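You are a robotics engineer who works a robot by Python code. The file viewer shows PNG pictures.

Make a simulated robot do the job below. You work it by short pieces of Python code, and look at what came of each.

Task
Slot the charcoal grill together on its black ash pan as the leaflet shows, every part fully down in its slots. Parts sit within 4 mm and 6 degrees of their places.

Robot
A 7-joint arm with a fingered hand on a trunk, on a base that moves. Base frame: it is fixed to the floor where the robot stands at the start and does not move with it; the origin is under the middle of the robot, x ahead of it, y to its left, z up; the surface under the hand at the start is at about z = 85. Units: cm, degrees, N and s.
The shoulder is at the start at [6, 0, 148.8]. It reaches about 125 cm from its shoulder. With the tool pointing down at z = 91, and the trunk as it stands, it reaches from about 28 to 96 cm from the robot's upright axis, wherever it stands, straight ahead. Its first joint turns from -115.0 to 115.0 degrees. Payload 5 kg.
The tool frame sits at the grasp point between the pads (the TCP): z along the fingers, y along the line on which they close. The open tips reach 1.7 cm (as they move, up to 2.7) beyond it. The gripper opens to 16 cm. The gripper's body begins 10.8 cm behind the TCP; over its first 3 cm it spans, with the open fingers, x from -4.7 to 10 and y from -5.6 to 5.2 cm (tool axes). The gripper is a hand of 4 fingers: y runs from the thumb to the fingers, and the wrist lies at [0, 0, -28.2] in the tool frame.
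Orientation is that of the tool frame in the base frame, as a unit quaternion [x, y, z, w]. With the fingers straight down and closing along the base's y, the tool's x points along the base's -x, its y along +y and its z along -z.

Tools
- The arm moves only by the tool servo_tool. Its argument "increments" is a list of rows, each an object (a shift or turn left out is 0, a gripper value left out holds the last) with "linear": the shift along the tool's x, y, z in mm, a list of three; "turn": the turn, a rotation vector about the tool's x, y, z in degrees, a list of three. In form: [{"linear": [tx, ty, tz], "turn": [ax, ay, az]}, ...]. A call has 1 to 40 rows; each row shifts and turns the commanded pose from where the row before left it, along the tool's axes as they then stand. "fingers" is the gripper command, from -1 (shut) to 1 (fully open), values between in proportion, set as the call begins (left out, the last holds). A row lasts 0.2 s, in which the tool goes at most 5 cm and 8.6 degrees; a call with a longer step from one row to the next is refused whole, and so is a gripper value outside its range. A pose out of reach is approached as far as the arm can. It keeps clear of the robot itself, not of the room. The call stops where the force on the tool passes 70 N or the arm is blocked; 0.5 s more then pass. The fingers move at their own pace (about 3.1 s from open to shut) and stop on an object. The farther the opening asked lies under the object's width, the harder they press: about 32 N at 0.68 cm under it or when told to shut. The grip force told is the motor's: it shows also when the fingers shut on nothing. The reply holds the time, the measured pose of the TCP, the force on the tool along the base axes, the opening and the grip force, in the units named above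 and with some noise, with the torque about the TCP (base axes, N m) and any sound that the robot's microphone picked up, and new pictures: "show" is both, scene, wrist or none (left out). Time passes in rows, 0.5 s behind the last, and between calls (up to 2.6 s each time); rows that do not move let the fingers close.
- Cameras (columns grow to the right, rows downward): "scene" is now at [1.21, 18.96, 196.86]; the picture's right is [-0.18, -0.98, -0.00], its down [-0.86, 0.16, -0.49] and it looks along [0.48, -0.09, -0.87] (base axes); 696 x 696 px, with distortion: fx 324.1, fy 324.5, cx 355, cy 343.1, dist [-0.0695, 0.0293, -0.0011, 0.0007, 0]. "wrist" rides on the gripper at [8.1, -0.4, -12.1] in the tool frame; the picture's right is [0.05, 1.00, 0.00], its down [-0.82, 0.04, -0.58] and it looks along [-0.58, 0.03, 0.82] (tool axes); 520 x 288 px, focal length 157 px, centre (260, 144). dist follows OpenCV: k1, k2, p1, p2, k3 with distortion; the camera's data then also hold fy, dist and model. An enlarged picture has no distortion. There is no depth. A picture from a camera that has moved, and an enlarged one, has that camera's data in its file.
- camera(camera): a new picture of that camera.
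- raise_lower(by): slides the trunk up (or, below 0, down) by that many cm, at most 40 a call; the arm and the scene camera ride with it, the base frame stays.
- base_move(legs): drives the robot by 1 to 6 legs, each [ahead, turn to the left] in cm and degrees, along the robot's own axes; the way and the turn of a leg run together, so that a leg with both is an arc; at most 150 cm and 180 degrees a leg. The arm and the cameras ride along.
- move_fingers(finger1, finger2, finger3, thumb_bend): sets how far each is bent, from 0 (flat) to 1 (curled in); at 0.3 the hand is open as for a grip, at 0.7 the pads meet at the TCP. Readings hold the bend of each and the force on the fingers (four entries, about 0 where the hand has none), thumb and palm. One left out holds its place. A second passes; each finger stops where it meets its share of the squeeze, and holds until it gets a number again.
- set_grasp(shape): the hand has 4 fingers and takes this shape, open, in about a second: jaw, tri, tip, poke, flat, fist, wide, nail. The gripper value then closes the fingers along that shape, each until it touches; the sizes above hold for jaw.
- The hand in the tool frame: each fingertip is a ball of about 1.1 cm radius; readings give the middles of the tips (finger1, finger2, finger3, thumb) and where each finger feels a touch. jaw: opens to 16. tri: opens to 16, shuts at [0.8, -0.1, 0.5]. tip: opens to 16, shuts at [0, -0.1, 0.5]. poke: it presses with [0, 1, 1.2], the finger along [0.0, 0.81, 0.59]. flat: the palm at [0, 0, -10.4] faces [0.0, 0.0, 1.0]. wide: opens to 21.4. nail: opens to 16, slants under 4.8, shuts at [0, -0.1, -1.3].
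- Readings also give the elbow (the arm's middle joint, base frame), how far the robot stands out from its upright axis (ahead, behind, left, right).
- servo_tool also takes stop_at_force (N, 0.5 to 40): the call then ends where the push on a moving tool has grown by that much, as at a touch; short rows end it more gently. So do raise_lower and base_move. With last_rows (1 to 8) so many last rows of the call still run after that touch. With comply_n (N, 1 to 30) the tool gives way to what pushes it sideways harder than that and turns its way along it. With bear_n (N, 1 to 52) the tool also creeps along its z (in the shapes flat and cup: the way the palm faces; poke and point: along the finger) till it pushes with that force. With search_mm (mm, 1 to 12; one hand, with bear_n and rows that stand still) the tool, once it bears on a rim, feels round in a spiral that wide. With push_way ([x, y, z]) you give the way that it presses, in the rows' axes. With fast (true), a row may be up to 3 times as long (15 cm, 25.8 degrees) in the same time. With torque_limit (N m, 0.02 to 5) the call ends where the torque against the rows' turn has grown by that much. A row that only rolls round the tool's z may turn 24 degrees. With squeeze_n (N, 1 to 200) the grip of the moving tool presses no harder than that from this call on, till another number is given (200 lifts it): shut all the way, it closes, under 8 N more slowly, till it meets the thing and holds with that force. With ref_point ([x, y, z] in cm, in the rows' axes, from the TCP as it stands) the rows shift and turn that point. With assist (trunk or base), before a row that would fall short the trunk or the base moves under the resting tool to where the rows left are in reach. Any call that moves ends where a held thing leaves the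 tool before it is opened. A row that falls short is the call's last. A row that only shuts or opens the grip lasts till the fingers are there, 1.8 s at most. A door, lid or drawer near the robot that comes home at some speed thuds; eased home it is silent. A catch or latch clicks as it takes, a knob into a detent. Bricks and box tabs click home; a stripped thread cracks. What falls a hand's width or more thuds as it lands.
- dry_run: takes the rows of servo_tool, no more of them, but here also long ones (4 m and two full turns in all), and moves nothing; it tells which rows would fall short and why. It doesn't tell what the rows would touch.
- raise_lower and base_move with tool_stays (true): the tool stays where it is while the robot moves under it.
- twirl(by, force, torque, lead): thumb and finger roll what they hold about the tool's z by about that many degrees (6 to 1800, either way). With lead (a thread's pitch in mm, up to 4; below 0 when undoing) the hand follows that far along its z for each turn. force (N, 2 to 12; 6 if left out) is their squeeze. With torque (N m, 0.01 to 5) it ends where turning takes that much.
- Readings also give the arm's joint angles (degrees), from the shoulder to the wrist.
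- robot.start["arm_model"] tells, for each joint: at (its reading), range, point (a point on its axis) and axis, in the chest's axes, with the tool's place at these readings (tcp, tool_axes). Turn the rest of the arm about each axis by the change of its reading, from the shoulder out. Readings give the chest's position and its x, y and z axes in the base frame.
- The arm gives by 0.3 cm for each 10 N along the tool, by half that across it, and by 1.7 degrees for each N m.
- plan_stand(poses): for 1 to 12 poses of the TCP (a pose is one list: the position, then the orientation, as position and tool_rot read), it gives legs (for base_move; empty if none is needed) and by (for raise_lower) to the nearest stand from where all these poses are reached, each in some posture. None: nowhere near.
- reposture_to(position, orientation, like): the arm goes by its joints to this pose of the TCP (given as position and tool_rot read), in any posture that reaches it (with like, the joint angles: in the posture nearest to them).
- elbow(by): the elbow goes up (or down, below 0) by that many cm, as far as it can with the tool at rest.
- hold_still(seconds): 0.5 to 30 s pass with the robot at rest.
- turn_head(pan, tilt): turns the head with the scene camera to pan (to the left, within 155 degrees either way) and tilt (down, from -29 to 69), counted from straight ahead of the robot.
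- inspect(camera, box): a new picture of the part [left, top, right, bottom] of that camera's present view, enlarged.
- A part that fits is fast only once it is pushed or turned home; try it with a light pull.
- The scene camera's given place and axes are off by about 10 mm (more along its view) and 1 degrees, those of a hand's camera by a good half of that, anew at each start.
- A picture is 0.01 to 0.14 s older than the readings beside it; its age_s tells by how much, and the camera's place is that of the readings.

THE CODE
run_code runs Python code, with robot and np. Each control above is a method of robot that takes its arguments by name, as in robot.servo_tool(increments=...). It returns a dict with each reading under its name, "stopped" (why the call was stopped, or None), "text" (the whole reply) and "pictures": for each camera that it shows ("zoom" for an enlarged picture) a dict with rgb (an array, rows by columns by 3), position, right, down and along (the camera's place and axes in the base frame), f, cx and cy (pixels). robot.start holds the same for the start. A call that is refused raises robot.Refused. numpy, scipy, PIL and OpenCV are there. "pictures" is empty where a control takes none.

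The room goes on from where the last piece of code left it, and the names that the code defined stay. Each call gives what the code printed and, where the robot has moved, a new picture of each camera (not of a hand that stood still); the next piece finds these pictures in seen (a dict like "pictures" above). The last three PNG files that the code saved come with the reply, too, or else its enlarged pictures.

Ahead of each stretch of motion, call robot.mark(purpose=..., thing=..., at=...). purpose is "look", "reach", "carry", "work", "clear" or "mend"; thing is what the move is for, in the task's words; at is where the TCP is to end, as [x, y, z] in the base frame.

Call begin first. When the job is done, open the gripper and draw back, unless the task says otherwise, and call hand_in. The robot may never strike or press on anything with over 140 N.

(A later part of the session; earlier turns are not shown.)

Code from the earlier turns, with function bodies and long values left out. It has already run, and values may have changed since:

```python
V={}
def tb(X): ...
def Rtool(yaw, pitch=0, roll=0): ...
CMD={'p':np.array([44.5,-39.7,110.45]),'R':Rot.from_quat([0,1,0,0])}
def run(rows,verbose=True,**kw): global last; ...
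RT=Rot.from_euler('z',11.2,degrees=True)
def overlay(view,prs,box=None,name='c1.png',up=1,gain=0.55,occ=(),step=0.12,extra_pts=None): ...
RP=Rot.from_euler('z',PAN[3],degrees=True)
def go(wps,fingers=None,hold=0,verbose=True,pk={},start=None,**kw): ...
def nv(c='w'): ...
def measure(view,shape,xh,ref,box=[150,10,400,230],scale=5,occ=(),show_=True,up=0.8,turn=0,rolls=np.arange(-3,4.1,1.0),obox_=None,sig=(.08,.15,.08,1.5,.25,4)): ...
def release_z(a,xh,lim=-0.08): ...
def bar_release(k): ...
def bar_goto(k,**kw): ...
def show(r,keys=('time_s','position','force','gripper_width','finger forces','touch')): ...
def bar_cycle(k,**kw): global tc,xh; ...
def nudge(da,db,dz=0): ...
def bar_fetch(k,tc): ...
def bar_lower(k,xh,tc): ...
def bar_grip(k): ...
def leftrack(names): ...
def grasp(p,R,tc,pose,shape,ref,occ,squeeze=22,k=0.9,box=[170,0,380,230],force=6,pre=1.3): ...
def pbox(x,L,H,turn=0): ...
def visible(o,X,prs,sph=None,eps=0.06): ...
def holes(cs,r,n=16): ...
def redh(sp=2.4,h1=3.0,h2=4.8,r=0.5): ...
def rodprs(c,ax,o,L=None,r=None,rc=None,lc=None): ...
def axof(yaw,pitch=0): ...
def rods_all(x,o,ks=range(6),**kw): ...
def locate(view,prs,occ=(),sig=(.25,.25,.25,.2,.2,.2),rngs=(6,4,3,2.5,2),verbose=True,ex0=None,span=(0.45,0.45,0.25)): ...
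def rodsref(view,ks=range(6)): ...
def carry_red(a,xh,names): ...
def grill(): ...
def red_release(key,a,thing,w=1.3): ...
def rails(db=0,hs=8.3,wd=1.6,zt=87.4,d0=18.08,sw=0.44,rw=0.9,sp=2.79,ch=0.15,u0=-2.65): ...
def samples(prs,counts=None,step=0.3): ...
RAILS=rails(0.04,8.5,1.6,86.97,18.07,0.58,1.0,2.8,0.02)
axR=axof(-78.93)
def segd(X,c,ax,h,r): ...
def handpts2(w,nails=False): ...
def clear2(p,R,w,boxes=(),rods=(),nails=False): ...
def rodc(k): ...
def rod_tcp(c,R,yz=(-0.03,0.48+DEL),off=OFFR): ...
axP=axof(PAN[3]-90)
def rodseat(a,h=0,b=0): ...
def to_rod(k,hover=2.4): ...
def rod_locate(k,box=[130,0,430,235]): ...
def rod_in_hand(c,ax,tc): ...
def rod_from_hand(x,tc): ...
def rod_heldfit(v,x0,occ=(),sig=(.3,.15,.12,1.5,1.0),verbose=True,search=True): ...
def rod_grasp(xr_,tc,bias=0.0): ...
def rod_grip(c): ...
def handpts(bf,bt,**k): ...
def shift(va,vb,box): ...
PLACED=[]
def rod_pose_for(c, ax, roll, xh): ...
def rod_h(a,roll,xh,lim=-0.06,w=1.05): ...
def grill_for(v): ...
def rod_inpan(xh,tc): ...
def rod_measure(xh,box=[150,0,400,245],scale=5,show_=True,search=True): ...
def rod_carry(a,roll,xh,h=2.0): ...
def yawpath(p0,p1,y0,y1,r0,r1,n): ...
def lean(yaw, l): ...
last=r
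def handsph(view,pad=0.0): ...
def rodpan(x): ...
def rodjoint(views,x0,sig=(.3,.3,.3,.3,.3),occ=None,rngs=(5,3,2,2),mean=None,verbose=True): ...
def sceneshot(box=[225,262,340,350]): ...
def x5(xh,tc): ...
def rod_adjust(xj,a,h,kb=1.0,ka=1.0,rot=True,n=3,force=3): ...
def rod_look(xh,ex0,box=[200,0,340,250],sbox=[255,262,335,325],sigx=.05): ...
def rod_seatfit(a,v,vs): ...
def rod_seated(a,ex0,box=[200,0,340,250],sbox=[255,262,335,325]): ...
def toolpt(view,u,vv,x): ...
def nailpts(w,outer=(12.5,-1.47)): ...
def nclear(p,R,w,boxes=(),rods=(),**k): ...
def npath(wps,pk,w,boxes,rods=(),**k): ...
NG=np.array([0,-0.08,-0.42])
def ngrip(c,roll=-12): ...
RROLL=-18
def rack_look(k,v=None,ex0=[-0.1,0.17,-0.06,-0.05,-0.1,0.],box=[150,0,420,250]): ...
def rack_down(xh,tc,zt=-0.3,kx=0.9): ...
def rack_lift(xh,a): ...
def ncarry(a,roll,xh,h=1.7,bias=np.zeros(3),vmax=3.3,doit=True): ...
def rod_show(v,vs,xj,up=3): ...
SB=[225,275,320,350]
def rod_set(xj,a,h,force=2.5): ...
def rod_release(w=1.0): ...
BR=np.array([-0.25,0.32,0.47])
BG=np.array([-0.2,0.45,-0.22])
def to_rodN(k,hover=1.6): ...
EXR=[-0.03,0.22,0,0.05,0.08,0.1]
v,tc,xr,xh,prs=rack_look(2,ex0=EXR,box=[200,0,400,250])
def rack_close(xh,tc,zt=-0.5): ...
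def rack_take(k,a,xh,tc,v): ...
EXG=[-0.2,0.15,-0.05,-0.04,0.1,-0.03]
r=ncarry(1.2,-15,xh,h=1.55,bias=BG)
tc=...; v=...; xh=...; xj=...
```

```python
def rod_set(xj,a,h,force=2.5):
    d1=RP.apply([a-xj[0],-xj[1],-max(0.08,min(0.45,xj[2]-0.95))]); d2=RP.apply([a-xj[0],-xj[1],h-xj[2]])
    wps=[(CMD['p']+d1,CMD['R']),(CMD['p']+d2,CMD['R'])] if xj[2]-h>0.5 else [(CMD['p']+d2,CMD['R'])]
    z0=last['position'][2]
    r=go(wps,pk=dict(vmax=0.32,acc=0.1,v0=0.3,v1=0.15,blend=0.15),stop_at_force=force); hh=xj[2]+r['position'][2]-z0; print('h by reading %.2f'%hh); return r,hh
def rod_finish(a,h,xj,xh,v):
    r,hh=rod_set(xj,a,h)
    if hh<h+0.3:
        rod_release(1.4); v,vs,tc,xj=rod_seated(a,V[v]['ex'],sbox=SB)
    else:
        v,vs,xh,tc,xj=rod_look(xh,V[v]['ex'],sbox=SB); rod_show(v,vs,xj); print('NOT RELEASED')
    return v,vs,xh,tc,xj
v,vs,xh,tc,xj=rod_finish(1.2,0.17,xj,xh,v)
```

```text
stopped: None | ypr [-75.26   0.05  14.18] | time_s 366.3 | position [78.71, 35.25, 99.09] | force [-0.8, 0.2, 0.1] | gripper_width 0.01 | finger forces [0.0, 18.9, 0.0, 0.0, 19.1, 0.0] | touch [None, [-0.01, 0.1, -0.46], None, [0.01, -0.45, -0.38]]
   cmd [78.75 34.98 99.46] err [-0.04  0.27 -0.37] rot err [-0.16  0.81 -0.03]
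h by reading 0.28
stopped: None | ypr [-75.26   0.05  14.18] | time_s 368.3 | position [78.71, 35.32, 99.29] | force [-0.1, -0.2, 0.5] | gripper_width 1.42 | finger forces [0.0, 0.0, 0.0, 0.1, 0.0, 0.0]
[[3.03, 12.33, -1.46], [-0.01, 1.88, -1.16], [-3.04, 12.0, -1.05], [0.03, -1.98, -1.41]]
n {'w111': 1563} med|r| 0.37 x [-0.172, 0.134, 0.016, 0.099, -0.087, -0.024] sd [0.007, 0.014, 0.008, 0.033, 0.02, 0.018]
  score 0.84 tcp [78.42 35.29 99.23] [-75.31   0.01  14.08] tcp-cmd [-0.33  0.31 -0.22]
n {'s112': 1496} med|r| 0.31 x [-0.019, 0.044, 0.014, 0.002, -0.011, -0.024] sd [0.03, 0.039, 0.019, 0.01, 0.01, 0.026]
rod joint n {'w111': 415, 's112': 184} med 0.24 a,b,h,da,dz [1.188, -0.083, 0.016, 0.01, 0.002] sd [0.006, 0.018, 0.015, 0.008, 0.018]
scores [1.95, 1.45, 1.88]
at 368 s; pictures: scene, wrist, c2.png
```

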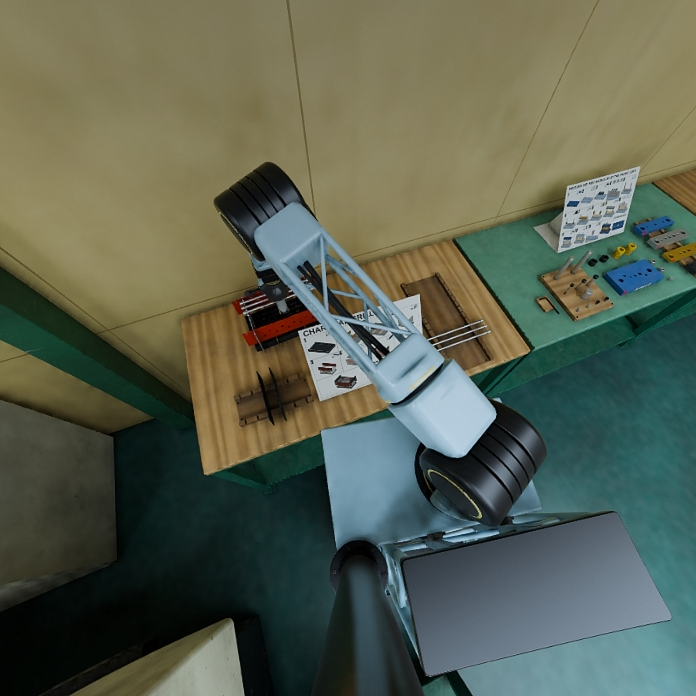

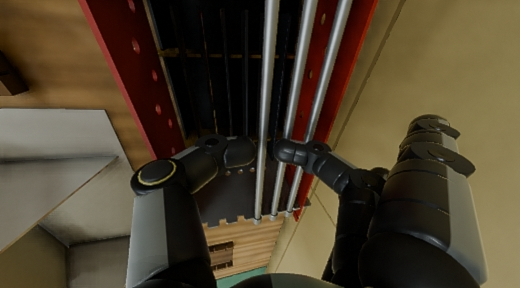

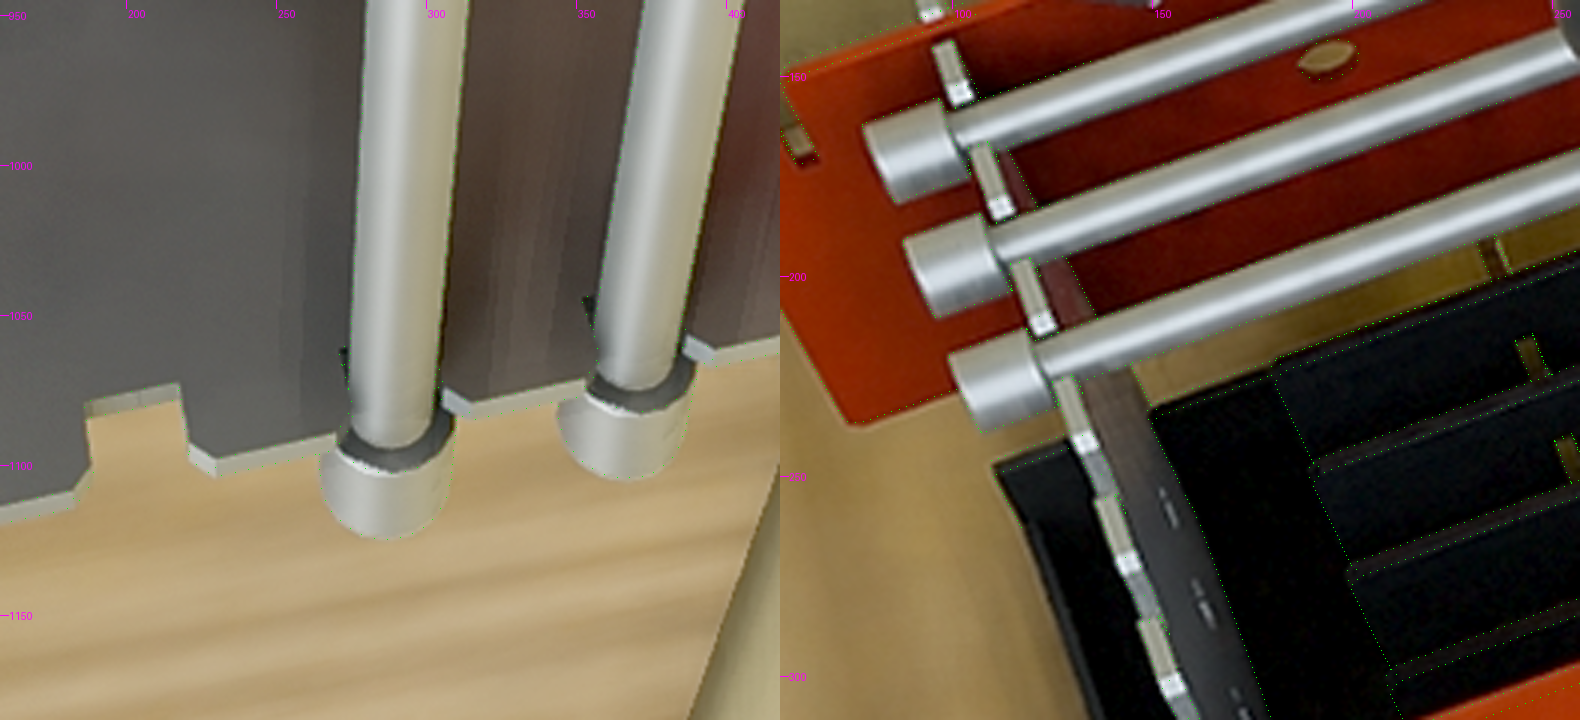

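```python
PLACED.append(1.2)
BR=np.array([-0.32,0.45,0.42]); BG=np.array([-0.3,0.38,-0.3]); NG=np.array([0,-0.03,-0.42])
r=to_rodN(3)
v,tc,xr,xh,prs=rack_look(3,ex0=EXR,box=[200,0,400,250])
overlay(v,prs+RAILS,box=[0,550,800,1200],up=1.0,name='c1.png')
```

```text
rows 28 {'leaf': 5.09, 'RWN': 2.7, 'RWF': 3.06, 'EWR': 2.97, 'baseR': 1.83, 'wall': 5.63, 'rod0': 0.82, 'rod1': 1.26, 'rod2': 2.87, 'rod3': 0.85, 'rod4': 0.48, 'low': 87.06}
stopped: None | ypr [-79.02  -0.12  17.39] | time_s 374.3 | position [54.93, -31.87, 87.93] | force [-0.2, -0.5, -0.4] | gripper_width 1.42 | finger forces [0.1, 0.0, 0.0, 0.1, 0.0, 0.0]
   cmd [ 54.99 -32.27  87.81] err [-0.06  0.4   0.12] rot err [-0.23  0.58 -0.09]
n {'w113': 905} med|r| 0.30 x [-0.057, 0.278, -0.037, 0.029, 0.06, 0.097] sd [0.006, 0.009, 0.01, 0.031, 0.026, 0.016]
  score 0.81 tcp [ 54.85 -31.83  88.01] [-78.98  -0.04  17.26] tcp-cmd [-0.14  0.45  0.2 ]
n {'w113': 177} med|r| 0.13 x [55.003, -31.723, 87.083, -78.933] sd [0.026, 0.067, 0.035, 0.022]
rod score 0.98 shift [ 0.01  0.04 -0.02] in tool [ 0.07 -0.11  0.94 -0.04 -0.05]
at 374 s; pictures: scene, wrist, c1.png
```

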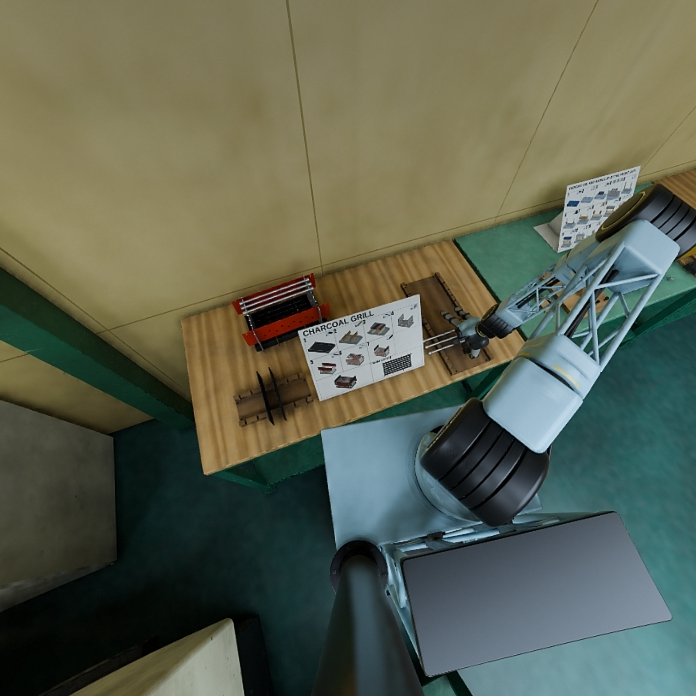

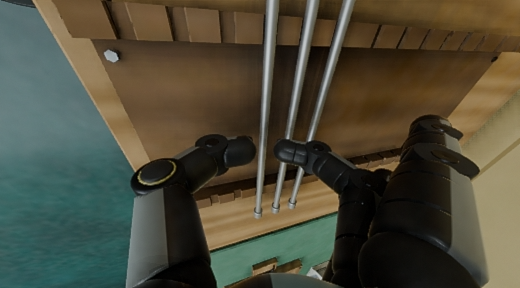

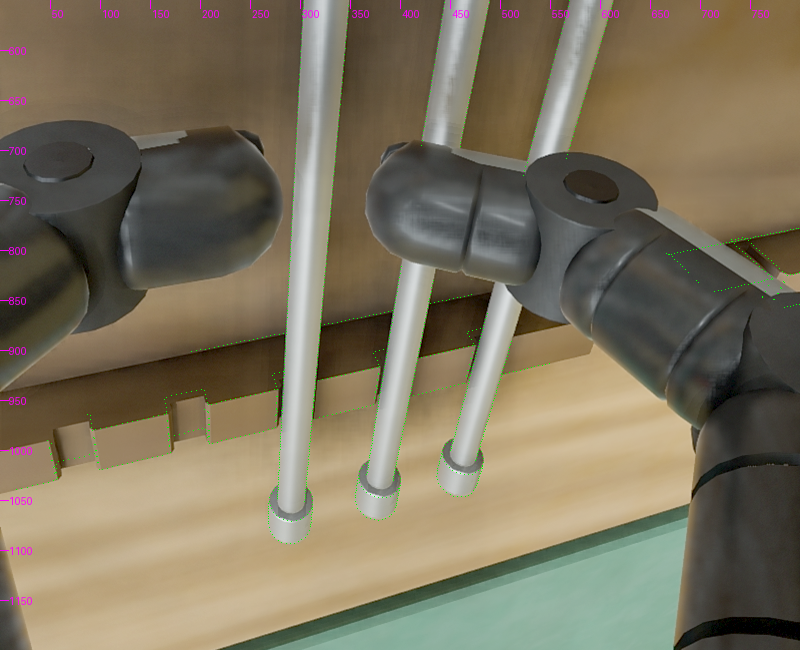

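```python
def rack_close(xh,tc,zt=-0.5):
    d=tc[1].apply([xh[0],xh[1]-NG[1],xh[2]-zt])
    if not(-0.68<xh[2]<-0.38 and abs(xh[1]-NG[1])<0.22 and abs(xh[0])<0.22):
        r=go([(CMD['p']+d,CMD['R'])],pk=dict(vmax=0.3,acc=0.2,v0=0.3,v1=0.25),stop_at_force=4)
    r=run([{}],fingers=-1,squeeze_n=5); print(r['fingertips'],r['gripper_force'])
    r=run([{},{}],fingers=-1,squeeze_n=20); print(r['fingertips'],r['gripper_force'],r['bend'])
def rack_take(k,a,xh,tc,v,zt=-0.53):
    r=rack_down(xh,tc,zt=zt); assert not r['stopped']
    v,tc,xr,xh,prs=rack_look(k,ex0=V[v]['ex'],box=[200,0,400,250])
    rack_close(xh,tc)
    v,tc,xr,xh,prs=rack_look(k,ex0=V[v]['ex'],box=[200,0,400,250])
    assert -0.7<xh[2]<-0.3 and abs(xh[0])<0.3 and last['finger forces'][4]>2.5
    return rack_lift(xh,a)
v,xh=rack_take(3,-1.2,xh,tc,v)
```

```text
stopped: None | ypr [-79.02  -0.12  17.39] | time_s 375.7 | position [54.97, -31.69, 86.8] | force [-0.2, 0.3, -0.3] | gripper_width 1.42 | finger forces [0.0, 0.0, 0.0, 0.0, 0.0, 0.0]
   cmd [ 55.33 -32.14  86.38] err [-0.36  0.45  0.42] rot err [-0.23  0.58 -0.09]
n {'w114': 805} med|r| 0.31 x [-0.017, 0.183, -0.031, -0.005, 0.011, 0.011] sd [0.007, 0.008, 0.01, 0.029, 0.032, 0.018]
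  score 0.83 tcp [ 54.97 -31.72  86.77] [-78.99  -0.07  17.31] tcp-cmd [-0.36  0.42  0.39]
n {'w114': 175} med|r| 0.13 x [55.005, -31.721, 87.08, -78.934] sd [0.027, 0.07, 0.033, 0.022]
rod score 0.99 shift [ 0.01  0.04 -0.02] in tool [-0.    0.13 -0.29 -0.03 -0.08]
stopped: None | ypr [-79.02  -0.12  17.39] | time_s 376.2 | position [55.19, -31.69, 86.57] | force [0.8, 0.1, -1.6] | gripper_width 1.42 | finger forces [0.0, 0.0, 0.0, 0.1, 0.0, 0.1]
   cmd [ 55.54 -32.11  86.23] err [-0.35  0.42  0.34] rot err [-0.23  0.58 -0.09]
stopped: None | ypr [-79.02  -0.12  17.39] | time_s 377.4 | position [55.19, -31.72, 86.59] | force [0.3, 0.2, 0.6] | gripper_width 0.3 | finger forces [0.0, 3.2, 0.0, 0.0, 2.5, 0.0] | touch [None, [-0.01, 0.23, -0.81], None, [-0.03, -0.34, -0.75]]
[[3.02, 11.9, -1.04], [-0.04, 1.06, -1.27], [-3.01, 11.89, -0.94], [0.04, -1.37, -1.36]] 5.5
stopped: None | ypr [-79.02  -0.12  17.39] | time_s 378.3 | position [55.18, -31.84, 86.58] | force [0.4, 0.2, 2.9] | gripper_width 0.15 | finger forces [0.1, 5.0, 0.1, 0.0, 3.5, 0.0] | touch [None, [-0.13, 0.16, -0.81], None, [-0.01, -0.48, -0.86]]
[[3.03, 11.49, -0.63], [-0.02, 0.92, -1.19], [-2.99, 11.41, -0.72], [0.0, -1.42, -1.46]] 5.3 [0.1, 0.74, 0.11, 0.86]
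n {'w115': 707} med|r| 0.30 x [0.085, 0.205, -0.015, -0.064, 0.049, -0.024] sd [0.007, 0.008, 0.01, 0.03, 0.035, 0.017]
  score 0.80 tcp [ 55.23 -31.7   86.69] [-79.03  -0.17  17.21] tcp-cmd [-0.31  0.4   0.47]
n {'w115': 159} med|r| 0.17 x [55.003, -31.723, 87.08, -78.939] sd [0.026, 0.072, 0.033, 0.021]
rod score 0.99 shift [ 0.01  0.04 -0.02] in tool [ 0.02 -0.1  -0.44 -0.04 -0.19]
stopped: None | ypr [-79.02  -0.12  17.39] | time_s 380.3 | position [55.25, -31.82, 89.11] | force [0.1, -0.1, -0.8] | gripper_width 0.0 | finger forces [0.1, 11.9, 0.1, 0.0, 12.2, 0.0] | touch [None, [0.04, 0.17, -0.31], None, [-0.04, -0.52, -0.44]]
[[3.02, 10.52, -0.01], [-0.01, 0.9, -1.14], [-3.03, 10.46, 0.05], [0.04, -1.3, -1.25]] 16.6 [0.19, 0.75, 0.19, 0.85]
n {'w116': 157} med|r| 0.11 x [0.026, -0.156, -0.209, -0.112, 0.024] sd [0.049, 0.003, 0.045, 0.021, 0.213]
  rod scores [0.97, 0.97, 0.88, 0.97]
at 380 s; pictures: scene, wrist, c1.png
```

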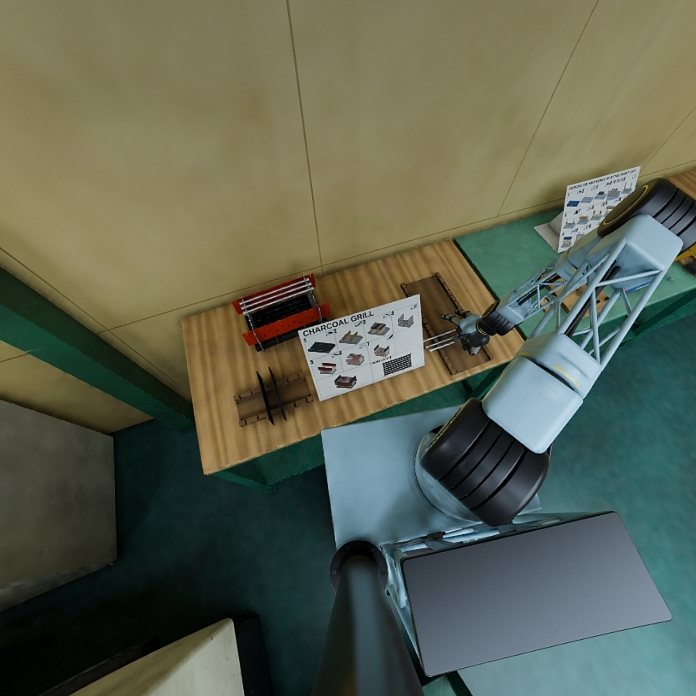

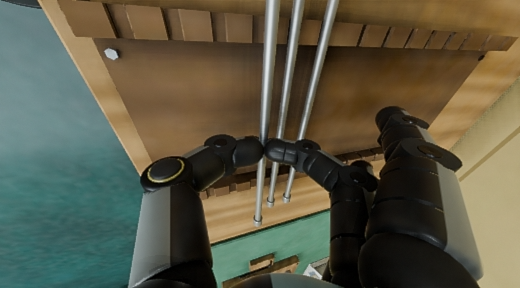

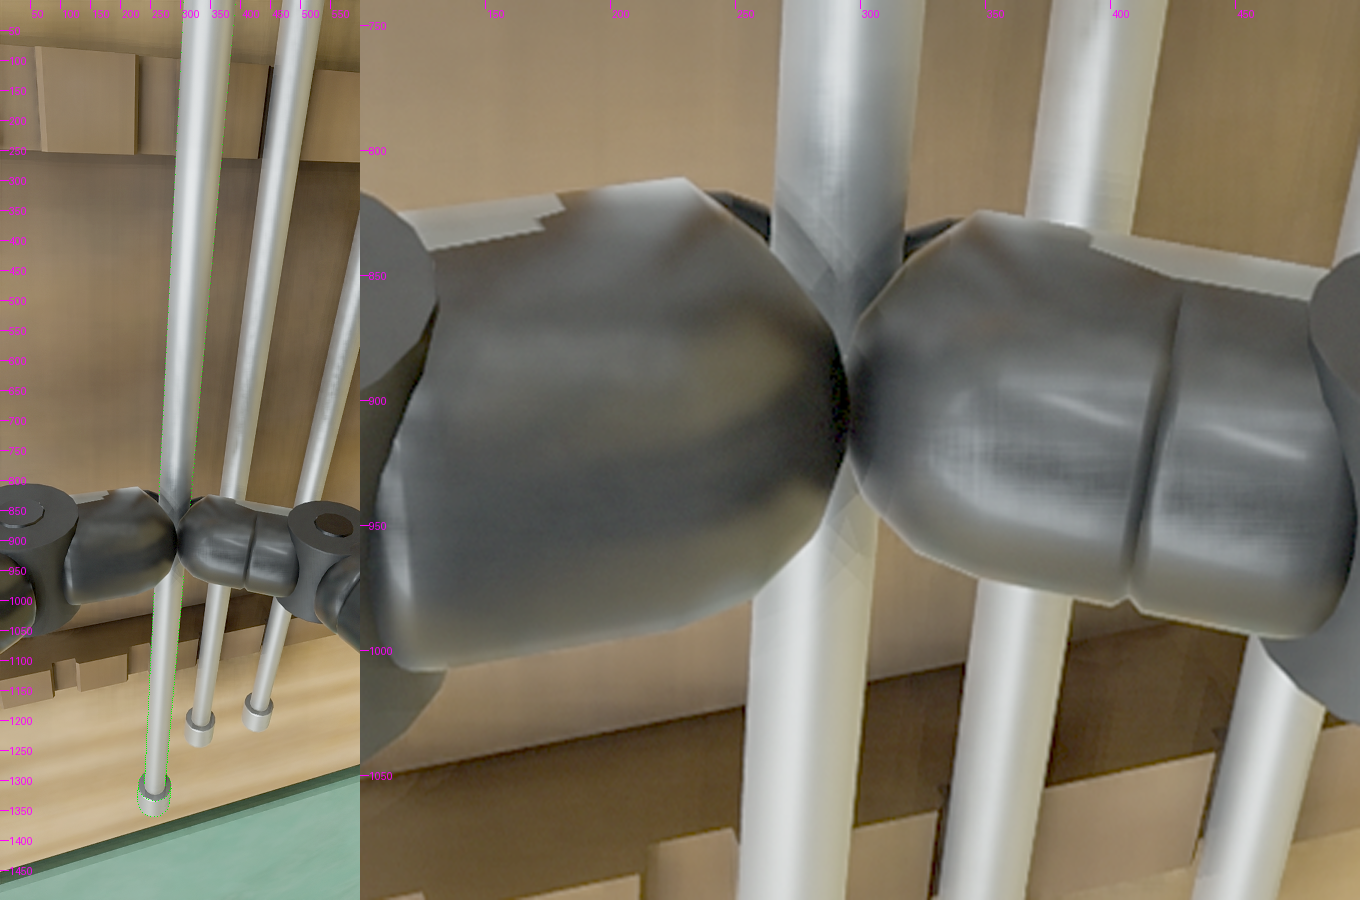

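```python
def besth(a,nb,roll,margin=0.12,wopen=1.4):
    R=Rtool(-75.227,0,roll+0.8)
    for h in np.arange(0,1.8,0.05):
        p=rodseat(a,h)-R.apply([0,-0.13,-0.22])
        cs=[nclear(p,R,w_,['RWF','RWN'],[(rodseat(b_),axP) for b_ in nb],outer=o_) for w_,o_ in ((0.03,(9.45,0.5)),(0.03,(10.5,0)),(wopen,(12.5,-1.47)))]
        m=min(min(v_ for k_,v_ in c_.items() if k_!='low') for c_ in cs)
        if m>margin: return round(h,2)
for a,nb in ((-1.2,[1.2,3.6,6]),(-3.6,[-1.2,1.2,3.6,6]),(-6,[-3.6,-1.2,1.2,3.6,6])):
    for wo in (1.4,0.7): print(a,wo,{roll:besth(a,nb,roll,wopen=wo) for roll in (0,-3,-6,-8,-10,-12,-14,-16,-18,-20)})
```

```text
-1.2 1.4 {0: None, -3: None, -6: np.float64(1.6), -8: np.float64(1.3), -10: np.float64(0.95), -12: np.float64(0.65), -14: np.float64(0.3), -16: np.float64(0.15), -18: np.float64(0.05), -20: np.float64(0.25)}
-1.2 0.7 {0: None, -3: None, -6: np.float64(1.6), -8: np.float64(1.3), -10: np.float64(0.95), -12: np.float64(0.65), -14: np.float64(0.3), -16: np.float64(0.0), -18: np.float64(0.0), -20: np.float64(0.0)}
-3.6 1.4 {0: None, -3: None, -6: np.float64(1.65), -8: np.float64(1.3), -10: np.float64(1.0), -12: np.float64(0.9), -14: np.float64(1.05), -16: np.float64(1.2), -18: np.float64(1.35), -20: np.float64(1.5)}
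-3.6 0.7 {0: None, -3: None, -6: np.float64(1.65), -8: np.float64(1.3), -10: np.float64(1.0), -12: np.float64(0.8), -14: np.float64(0.95), -16: np.float64(1.1), -18: np.float64(1.25), -20: np.float64(1.4)}
-6 1.4 {0: None, -3: None, -6: np.float64(1.65), -8: np.float64(1.3), -10: np.float64(1.15), -12: np.float64(1.25), -14: np.float64(1.3), -16: np.float64(1.4), -18: np.float64(1.45), -20: np.float64(1.55)}
-6 0.7 {0: None, -3: None, -6: np.float64(1.65), -8: np.float64(1.3), -10: np.float64(1.15), -12: np.float64(1.2), -14: np.float64(1.25), -16: np.float64(1.3), -18: np.float64(1.35), -20: np.float64(1.45)}
at 380 s; pictures: none, as the robot has not moved
```

```python
r=ncarry(-1.2,-18,xh,h=1.5,bias=BG)
if not r['stopped']:
    v,vs,xh,tc,xj=rod_look(xh,EXG,sbox=SB); rod_show(v,vs,xj)
```

```text
rows 37 {'leaf': 5.79, 'RWF': 2.47, 'RWN': 2.06, 'EWR': 2.25, 'EWL': 9.35, 'wall': 9.26, 'rod0': 3.17, 'rod1': 3.16, 'rod2': 1.77, 'low': 88.63}
rod clearance {'leaf': 2.58, 'RWF': 8.25, 'RWN': 5.84, 'EWR': 0.89, 'EWL': 0.9}
stopped: None | ypr [-75.14  -0.04  17.29] | time_s 388.1 | position [76.26, 34.74, 100.32] | force [-0.4, 0.0, -2.4] | gripper_width 0.0 | finger forces [0.0, 18.3, 0.0, 0.0, 18.8, 0.1] | touch [None, [-0.07, 0.14, -0.13], None, [-0.01, -0.38, -0.41]]
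   cmd [ 76.44  34.36 100.75] err [-0.18  0.38 -0.43] rot err [-0.22  0.67  0.09]
[[3.04, 9.51, 0.33], [-0.01, 0.9, -1.14], [-3.01, 9.47, 0.39], [0.04, -1.3, -1.25]] 20.0 [0.27, 0.75, 0.27, 0.85]
n {'w117': 1687} med|r| 0.34 x [-0.244, 0.084, 0.043, -0.05, -0.041, 0.029] sd [0.007, 0.014, 0.007, 0.03, 0.019, 0.017]
  score 0.80 tcp [ 75.96  34.81 100.42] [-75.22  -0.01  17.18] tcp-cmd [-0.48  0.46 -0.32]
in hand [ 0.03 -0.13 -0.31 -0.13 -0.42] wrist only [-1.35  0.13  1.58 -0.06  0.08]
n {'s118': 1363} med|r| 0.31 x [-0.002, 0.04, 0.005, -0.0, -0.006, -0.017] sd [0.03, 0.04, 0.019, 0.01, 0.01, 0.027]
rod joint n {'w117': 388, 's118': 199} med 0.25 a,b,h,da,dz [-1.314, 0.104, 1.475, -0.024, -0.008] sd [0.007, 0.016, 0.015, 0.009, 0.017]
at 388 s; pictures: scene, wrist, c2.png
```

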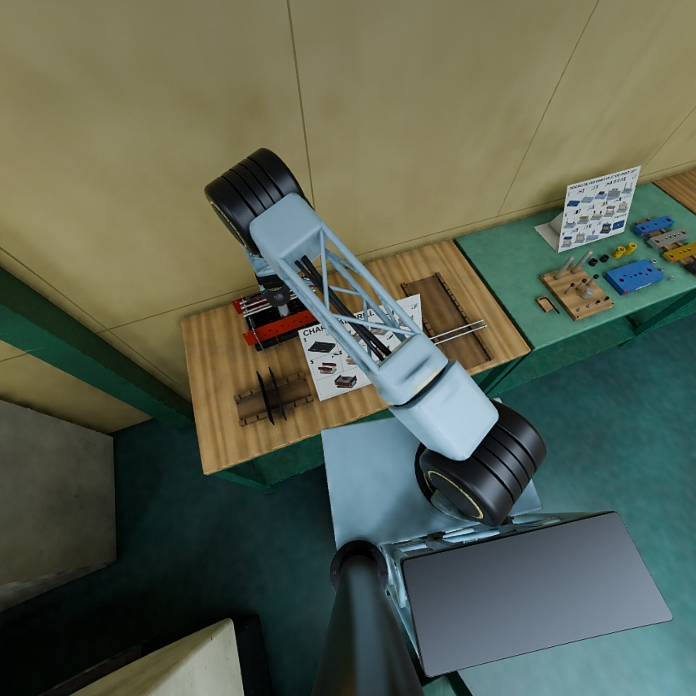

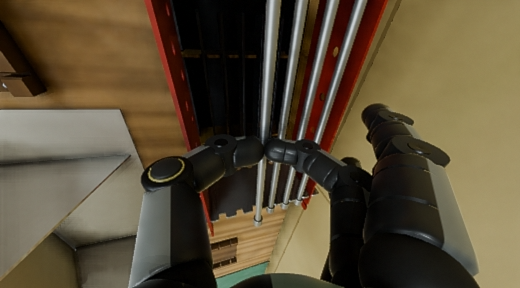

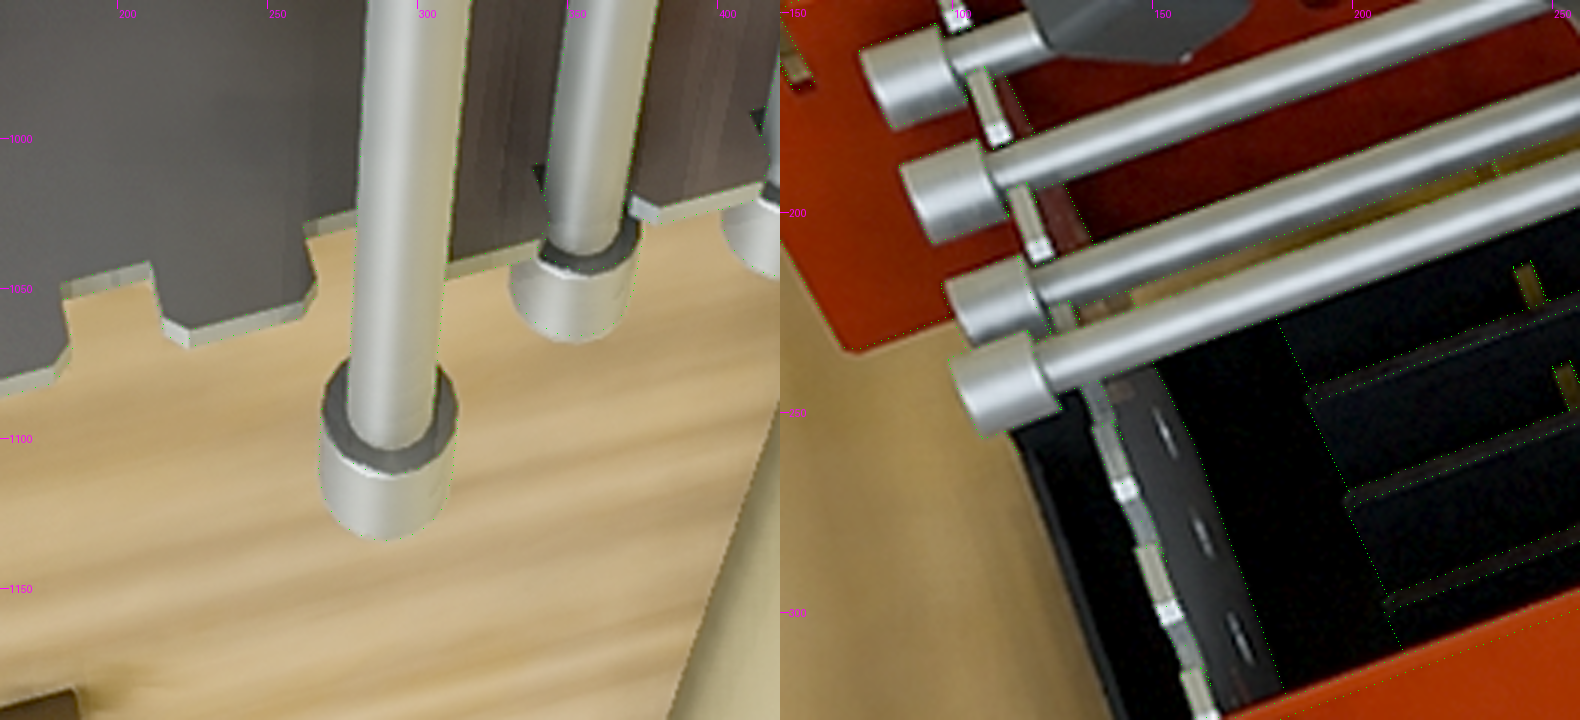

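```python
v,vs,xh,tc,xj=rod_finish(-1.2,0.2,xj,xh,v)
```

```text
stopped: None | ypr [-75.05  -0.06  17.3 ] | time_s 389.5 | position [76.49, 34.69, 99.18] | force [0.0, 0.5, -2.2] | gripper_width 0.0 | finger forces [0.0, 18.4, 0.0, 0.0, 18.9, 0.0] | touch [None, [-0.02, 0.14, -0.32], None, [0.06, -0.4, -0.37]]
   cmd [76.57 34.28 99.47] err [-0.08  0.41 -0.29] rot err [-0.23  0.66  0.18]
h by reading 0.34
stopped: None | ypr [-75.14  -0.04  17.29] | time_s 391.5 | position [76.47, 34.66, 99.21] | force [0.7, -0.3, -0.1] | gripper_width 1.44 | finger forces [0.0, 0.1, 0.0, 0.0, 0.0, 0.1]
[[3.07, 12.2, -1.18], [0.03, 1.78, -1.22], [-2.99, 12.42, -1.44], [0.03, -1.94, -1.38]]
n {'w119': 1565} med|r| 0.32 x [-0.185, 0.051, 0.056, 0.058, 0.102, 0.071] sd [0.007, 0.013, 0.007, 0.03, 0.02, 0.016]
  score 0.82 tcp [76.11 34.68 99.25] [-75.19  -0.02  17.2 ] tcp-cmd [-0.47  0.4  -0.22]
n {'s120': 1329} med|r| 0.30 x [-0.014, 0.04, 0.007, 0.0, -0.007, -0.017] sd [0.03, 0.04, 0.019, 0.01, 0.01, 0.027]
rod joint n {'w119': 402, 's120': 198} med 0.13 a,b,h,da,dz [-1.228, -0.076, 0.011, 0.007, 0.001] sd [0.007, 0.018, 0.016, 0.009, 0.018]
scores [1.96, 1.57, 1.59]
at 391 s; pictures: scene, wrist, c1.png
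```

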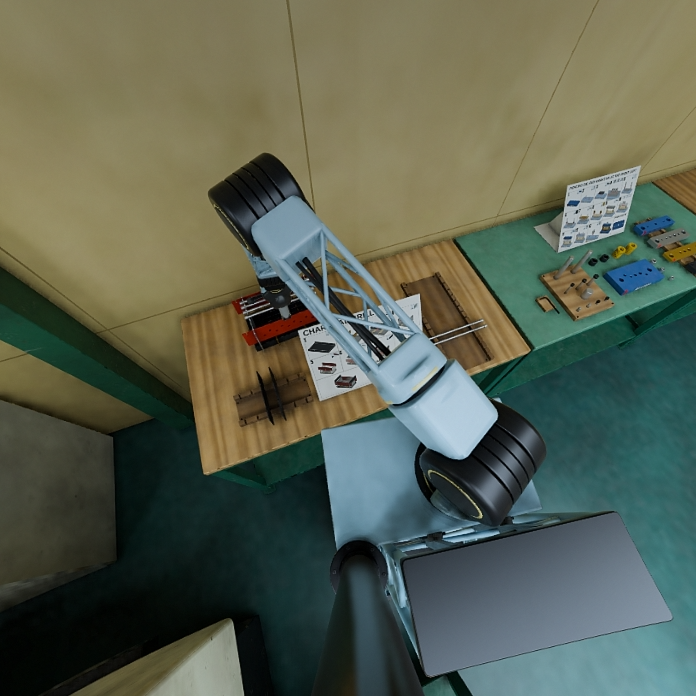

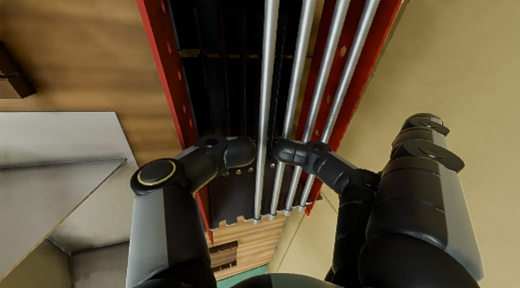

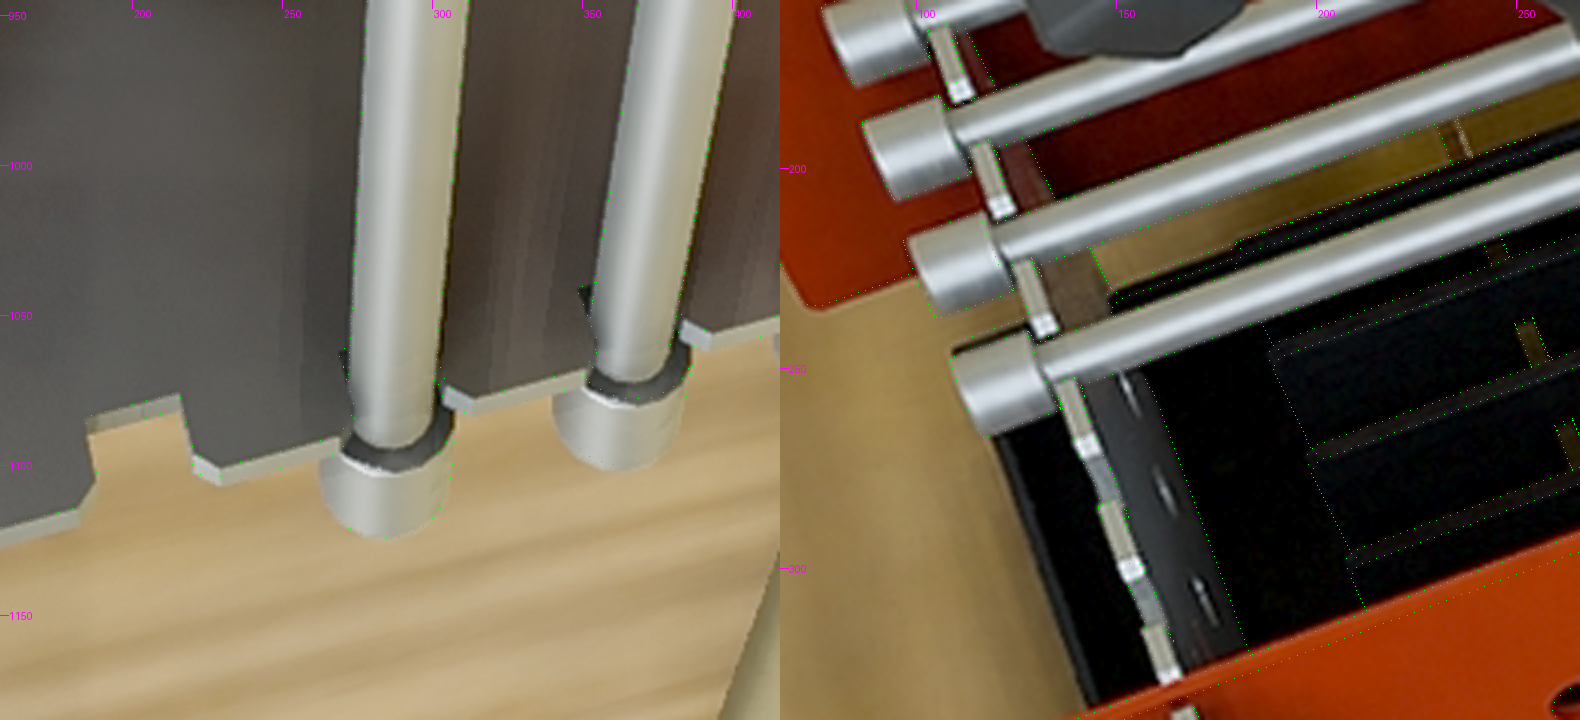

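```python
PLACED.append(-1.2)
BR=np.array([-0.28,0.45,0.35]); BG=np.array([-0.42,0.42,-0.28])
r=to_rodN(4)
v,tc,xr,xh,prs=rack_look(4,ex0=EXR,box=[200,0,400,250])
overlay(v,prs+RAILS,box=[0,550,800,1200],up=1.0,name='c1.png')
```

```text
rows 28 {'leaf': 5.2, 'RWN': 0.89, 'RWF': 4.95, 'EWR': 2.97, 'baseR': 1.9, 'wall': 8.18, 'rod0': 0.87, 'rod1': 1.34, 'rod2': 0.88, 'rod3': 0.34, 'low': 87.13}
stopped: None | ypr [-78.92  -0.06  17.49] | time_s 397.6 | position [57.42, -31.51, 88.07] | force [-0.8, 0.1, -0.1] | gripper_width 1.45 | finger forces [0.0, 0.1, 0.1, 0.0, 0.1, 0.1]
   cmd [ 57.7  -31.74  87.88] err [-0.28  0.23  0.19] rot err [-0.16  0.49  0.01]
n {'w121': 753} med|r| 0.27 x [-0.083, 0.243, -0.009, -0.057, 0.038, -0.075] sd [0.007, 0.012, 0.012, 0.042, 0.027, 0.018]
  score 0.77 tcp [ 57.36 -31.45  88.1 ] [-78.95  -0.16  17.29] tcp-cmd [-0.34  0.29  0.22]
n {'w121': 176} med|r| 0.13 x [57.757, -31.197, 87.077, -78.942] sd [0.027, 0.067, 0.036, 0.023]
rod score 0.98 shift [ 0.01  0.02 -0.02] in tool [ 0.17  0.12  1.11  0.04 -0.15]
at 398 s; pictures: scene, wrist, c1.png
```

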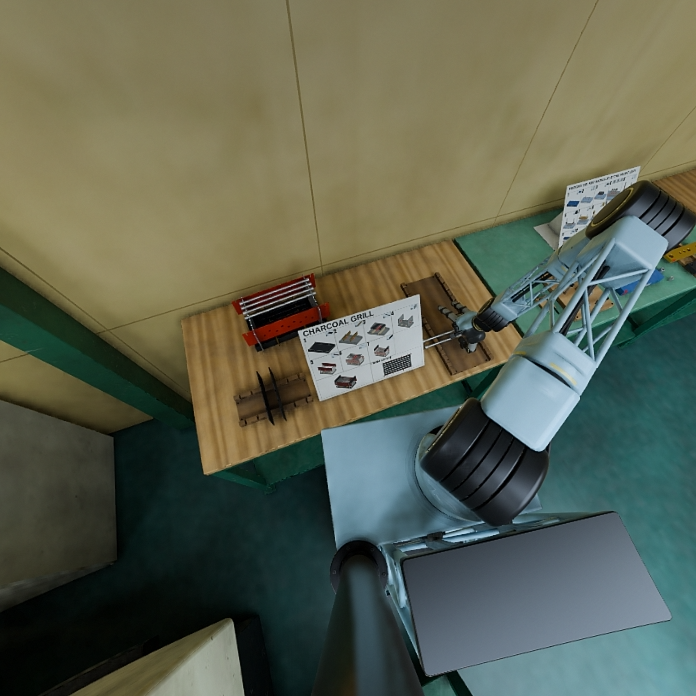

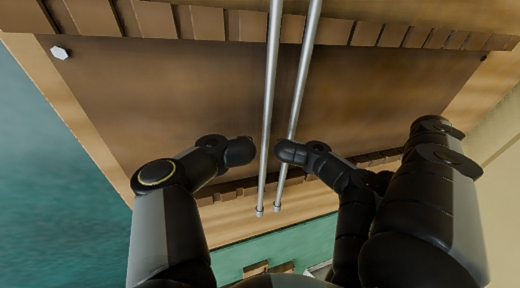

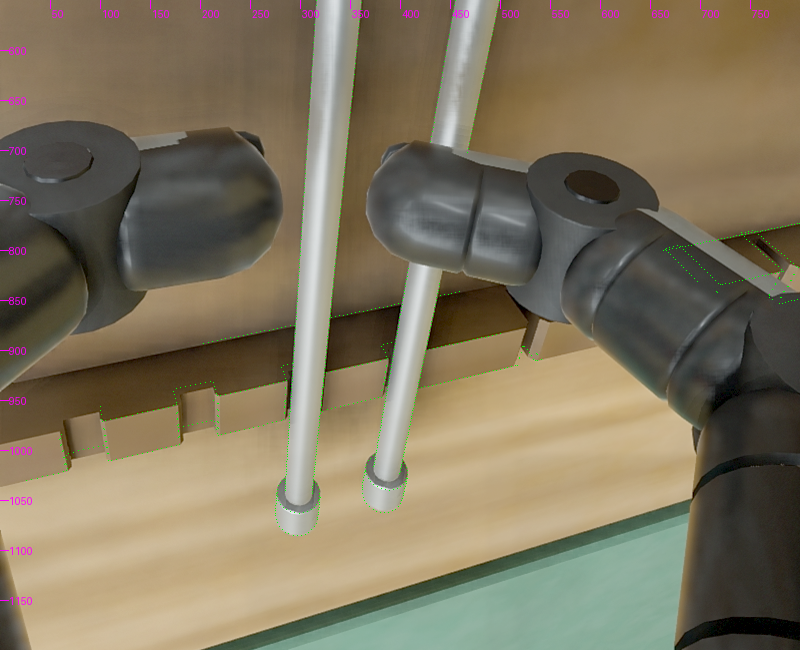

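```python
xh_=xh.copy(); xh_[0]*=0.5
v,xh=rack_take(4,-3.6,xh_,tc,v,zt=-0.64)
```

```text
stopped: None | ypr [-78.89  -0.3   17.37] | time_s 398.7 | position [58.02, -31.36, 86.43] | force [-0.4, 0.7, 0.0] | gripper_width 1.45 | finger forces [0.1, 0.0, 0.1, 0.1, 0.1, 0.1]
   cmd [ 58.33 -31.54  86.25] err [-0.31  0.18  0.18] rot err [-0.42  0.56  0.04]
n {'w122': 682} med|r| 0.31 x [0.025, 0.245, -0.044, -0.063, 0.073, -0.009] sd [0.008, 0.01, 0.012, 0.039, 0.032, 0.019]
  score 0.77 tcp [ 57.93 -31.15  86.53] [-78.95  -0.14  17.29] tcp-cmd [-0.4   0.39  0.28]
n {'w122': 175} med|r| 0.14 x [57.757, -31.192, 87.074, -78.942] sd [0.026, 0.071, 0.032, 0.021]
rod score 0.99 shift [ 0.01  0.03 -0.03] in tool [-0.01 -0.01 -0.57  0.03 -0.13]
stopped: None | ypr [-78.94  -0.15  17.56] | time_s 400.1 | position [58.02, -31.36, 86.45] | force [0.3, -0.6, 0.4] | gripper_width 0.31 | finger forces [0.1, 3.7, 0.1, 0.1, 2.8, 0.0] | touch [None, [-0.02, 0.17, -0.89], None, [-0.02, -0.41, -0.87]]
[[2.98, 11.48, -0.72], [-0.02, 1.11, -1.14], [-3.02, 11.48, -0.72], [-0.03, -1.38, -1.46]] 5.2
stopped: None | ypr [-78.94  -0.15  17.56] | time_s 401.0 | position [57.89, -31.07, 86.55] | force [0.5, -0.7, 3.4] | gripper_width 0.12 | finger forces [0.0, 16.5, 0.0, 0.1, 14.5, 0.1] | touch [None, [0.08, 0.2, -0.68], None, [-0.13, -0.38, -0.79]]
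[[3.05, 9.84, 0.3], [-0.01, 0.9, -1.34], [-3.02, 9.83, 0.34], [0.02, -1.26, -1.49]] 20.2 [0.24, 0.75, 0.24, 0.87]
n {'w123': 521} med|r| 0.29 x [0.092, 0.251, -0.101, -0.03, -0.078, -0.068] sd [0.008, 0.008, 0.013, 0.032, 0.048, 0.018]
  score 0.71 tcp [ 58.   -31.15  86.64] [-78.95  -0.15  17.33] tcp-cmd [-0.34  0.39  0.39]
n {'w123': 157} med|r| 0.15 x [57.728, -31.125, 87.112, -78.952] sd [0.026, 0.071, 0.033, 0.021]
rod score 0.98 shift [-0.01  0.1   0.01] in tool [ 0.07 -0.11 -0.53  0.04 -0.14]
stopped: None | ypr [-78.94  -0.15  17.56] | time_s 402.8 | position [58.01, -31.02, 89.1] | force [-0.1, -0.7, -1.6] | gripper_width 0.0 | finger forces [0.0, 17.5, 0.0, 0.1, 16.8, 0.1] | touch [None, [-0.05, 0.28, -0.63], None, [-0.09, -0.44, -0.71]]
[[3.05, 9.51, 0.45], [-0.04, 0.95, -1.17], [-3.0, 9.51, 0.48], [0.02, -1.26, -1.49]] 19.7 [0.27, 0.75, 0.27, 0.87]
n {'w124': 157} med|r| 0.13 x [0.076, -0.146, -0.458, -0.054, 0.021] sd [0.049, 0.003, 0.044, 0.021, 0.208]
  rod scores [0.88, 0.97, 0.88, 0.87]
at 403 s; pictures: scene, wrist, c1.png
```

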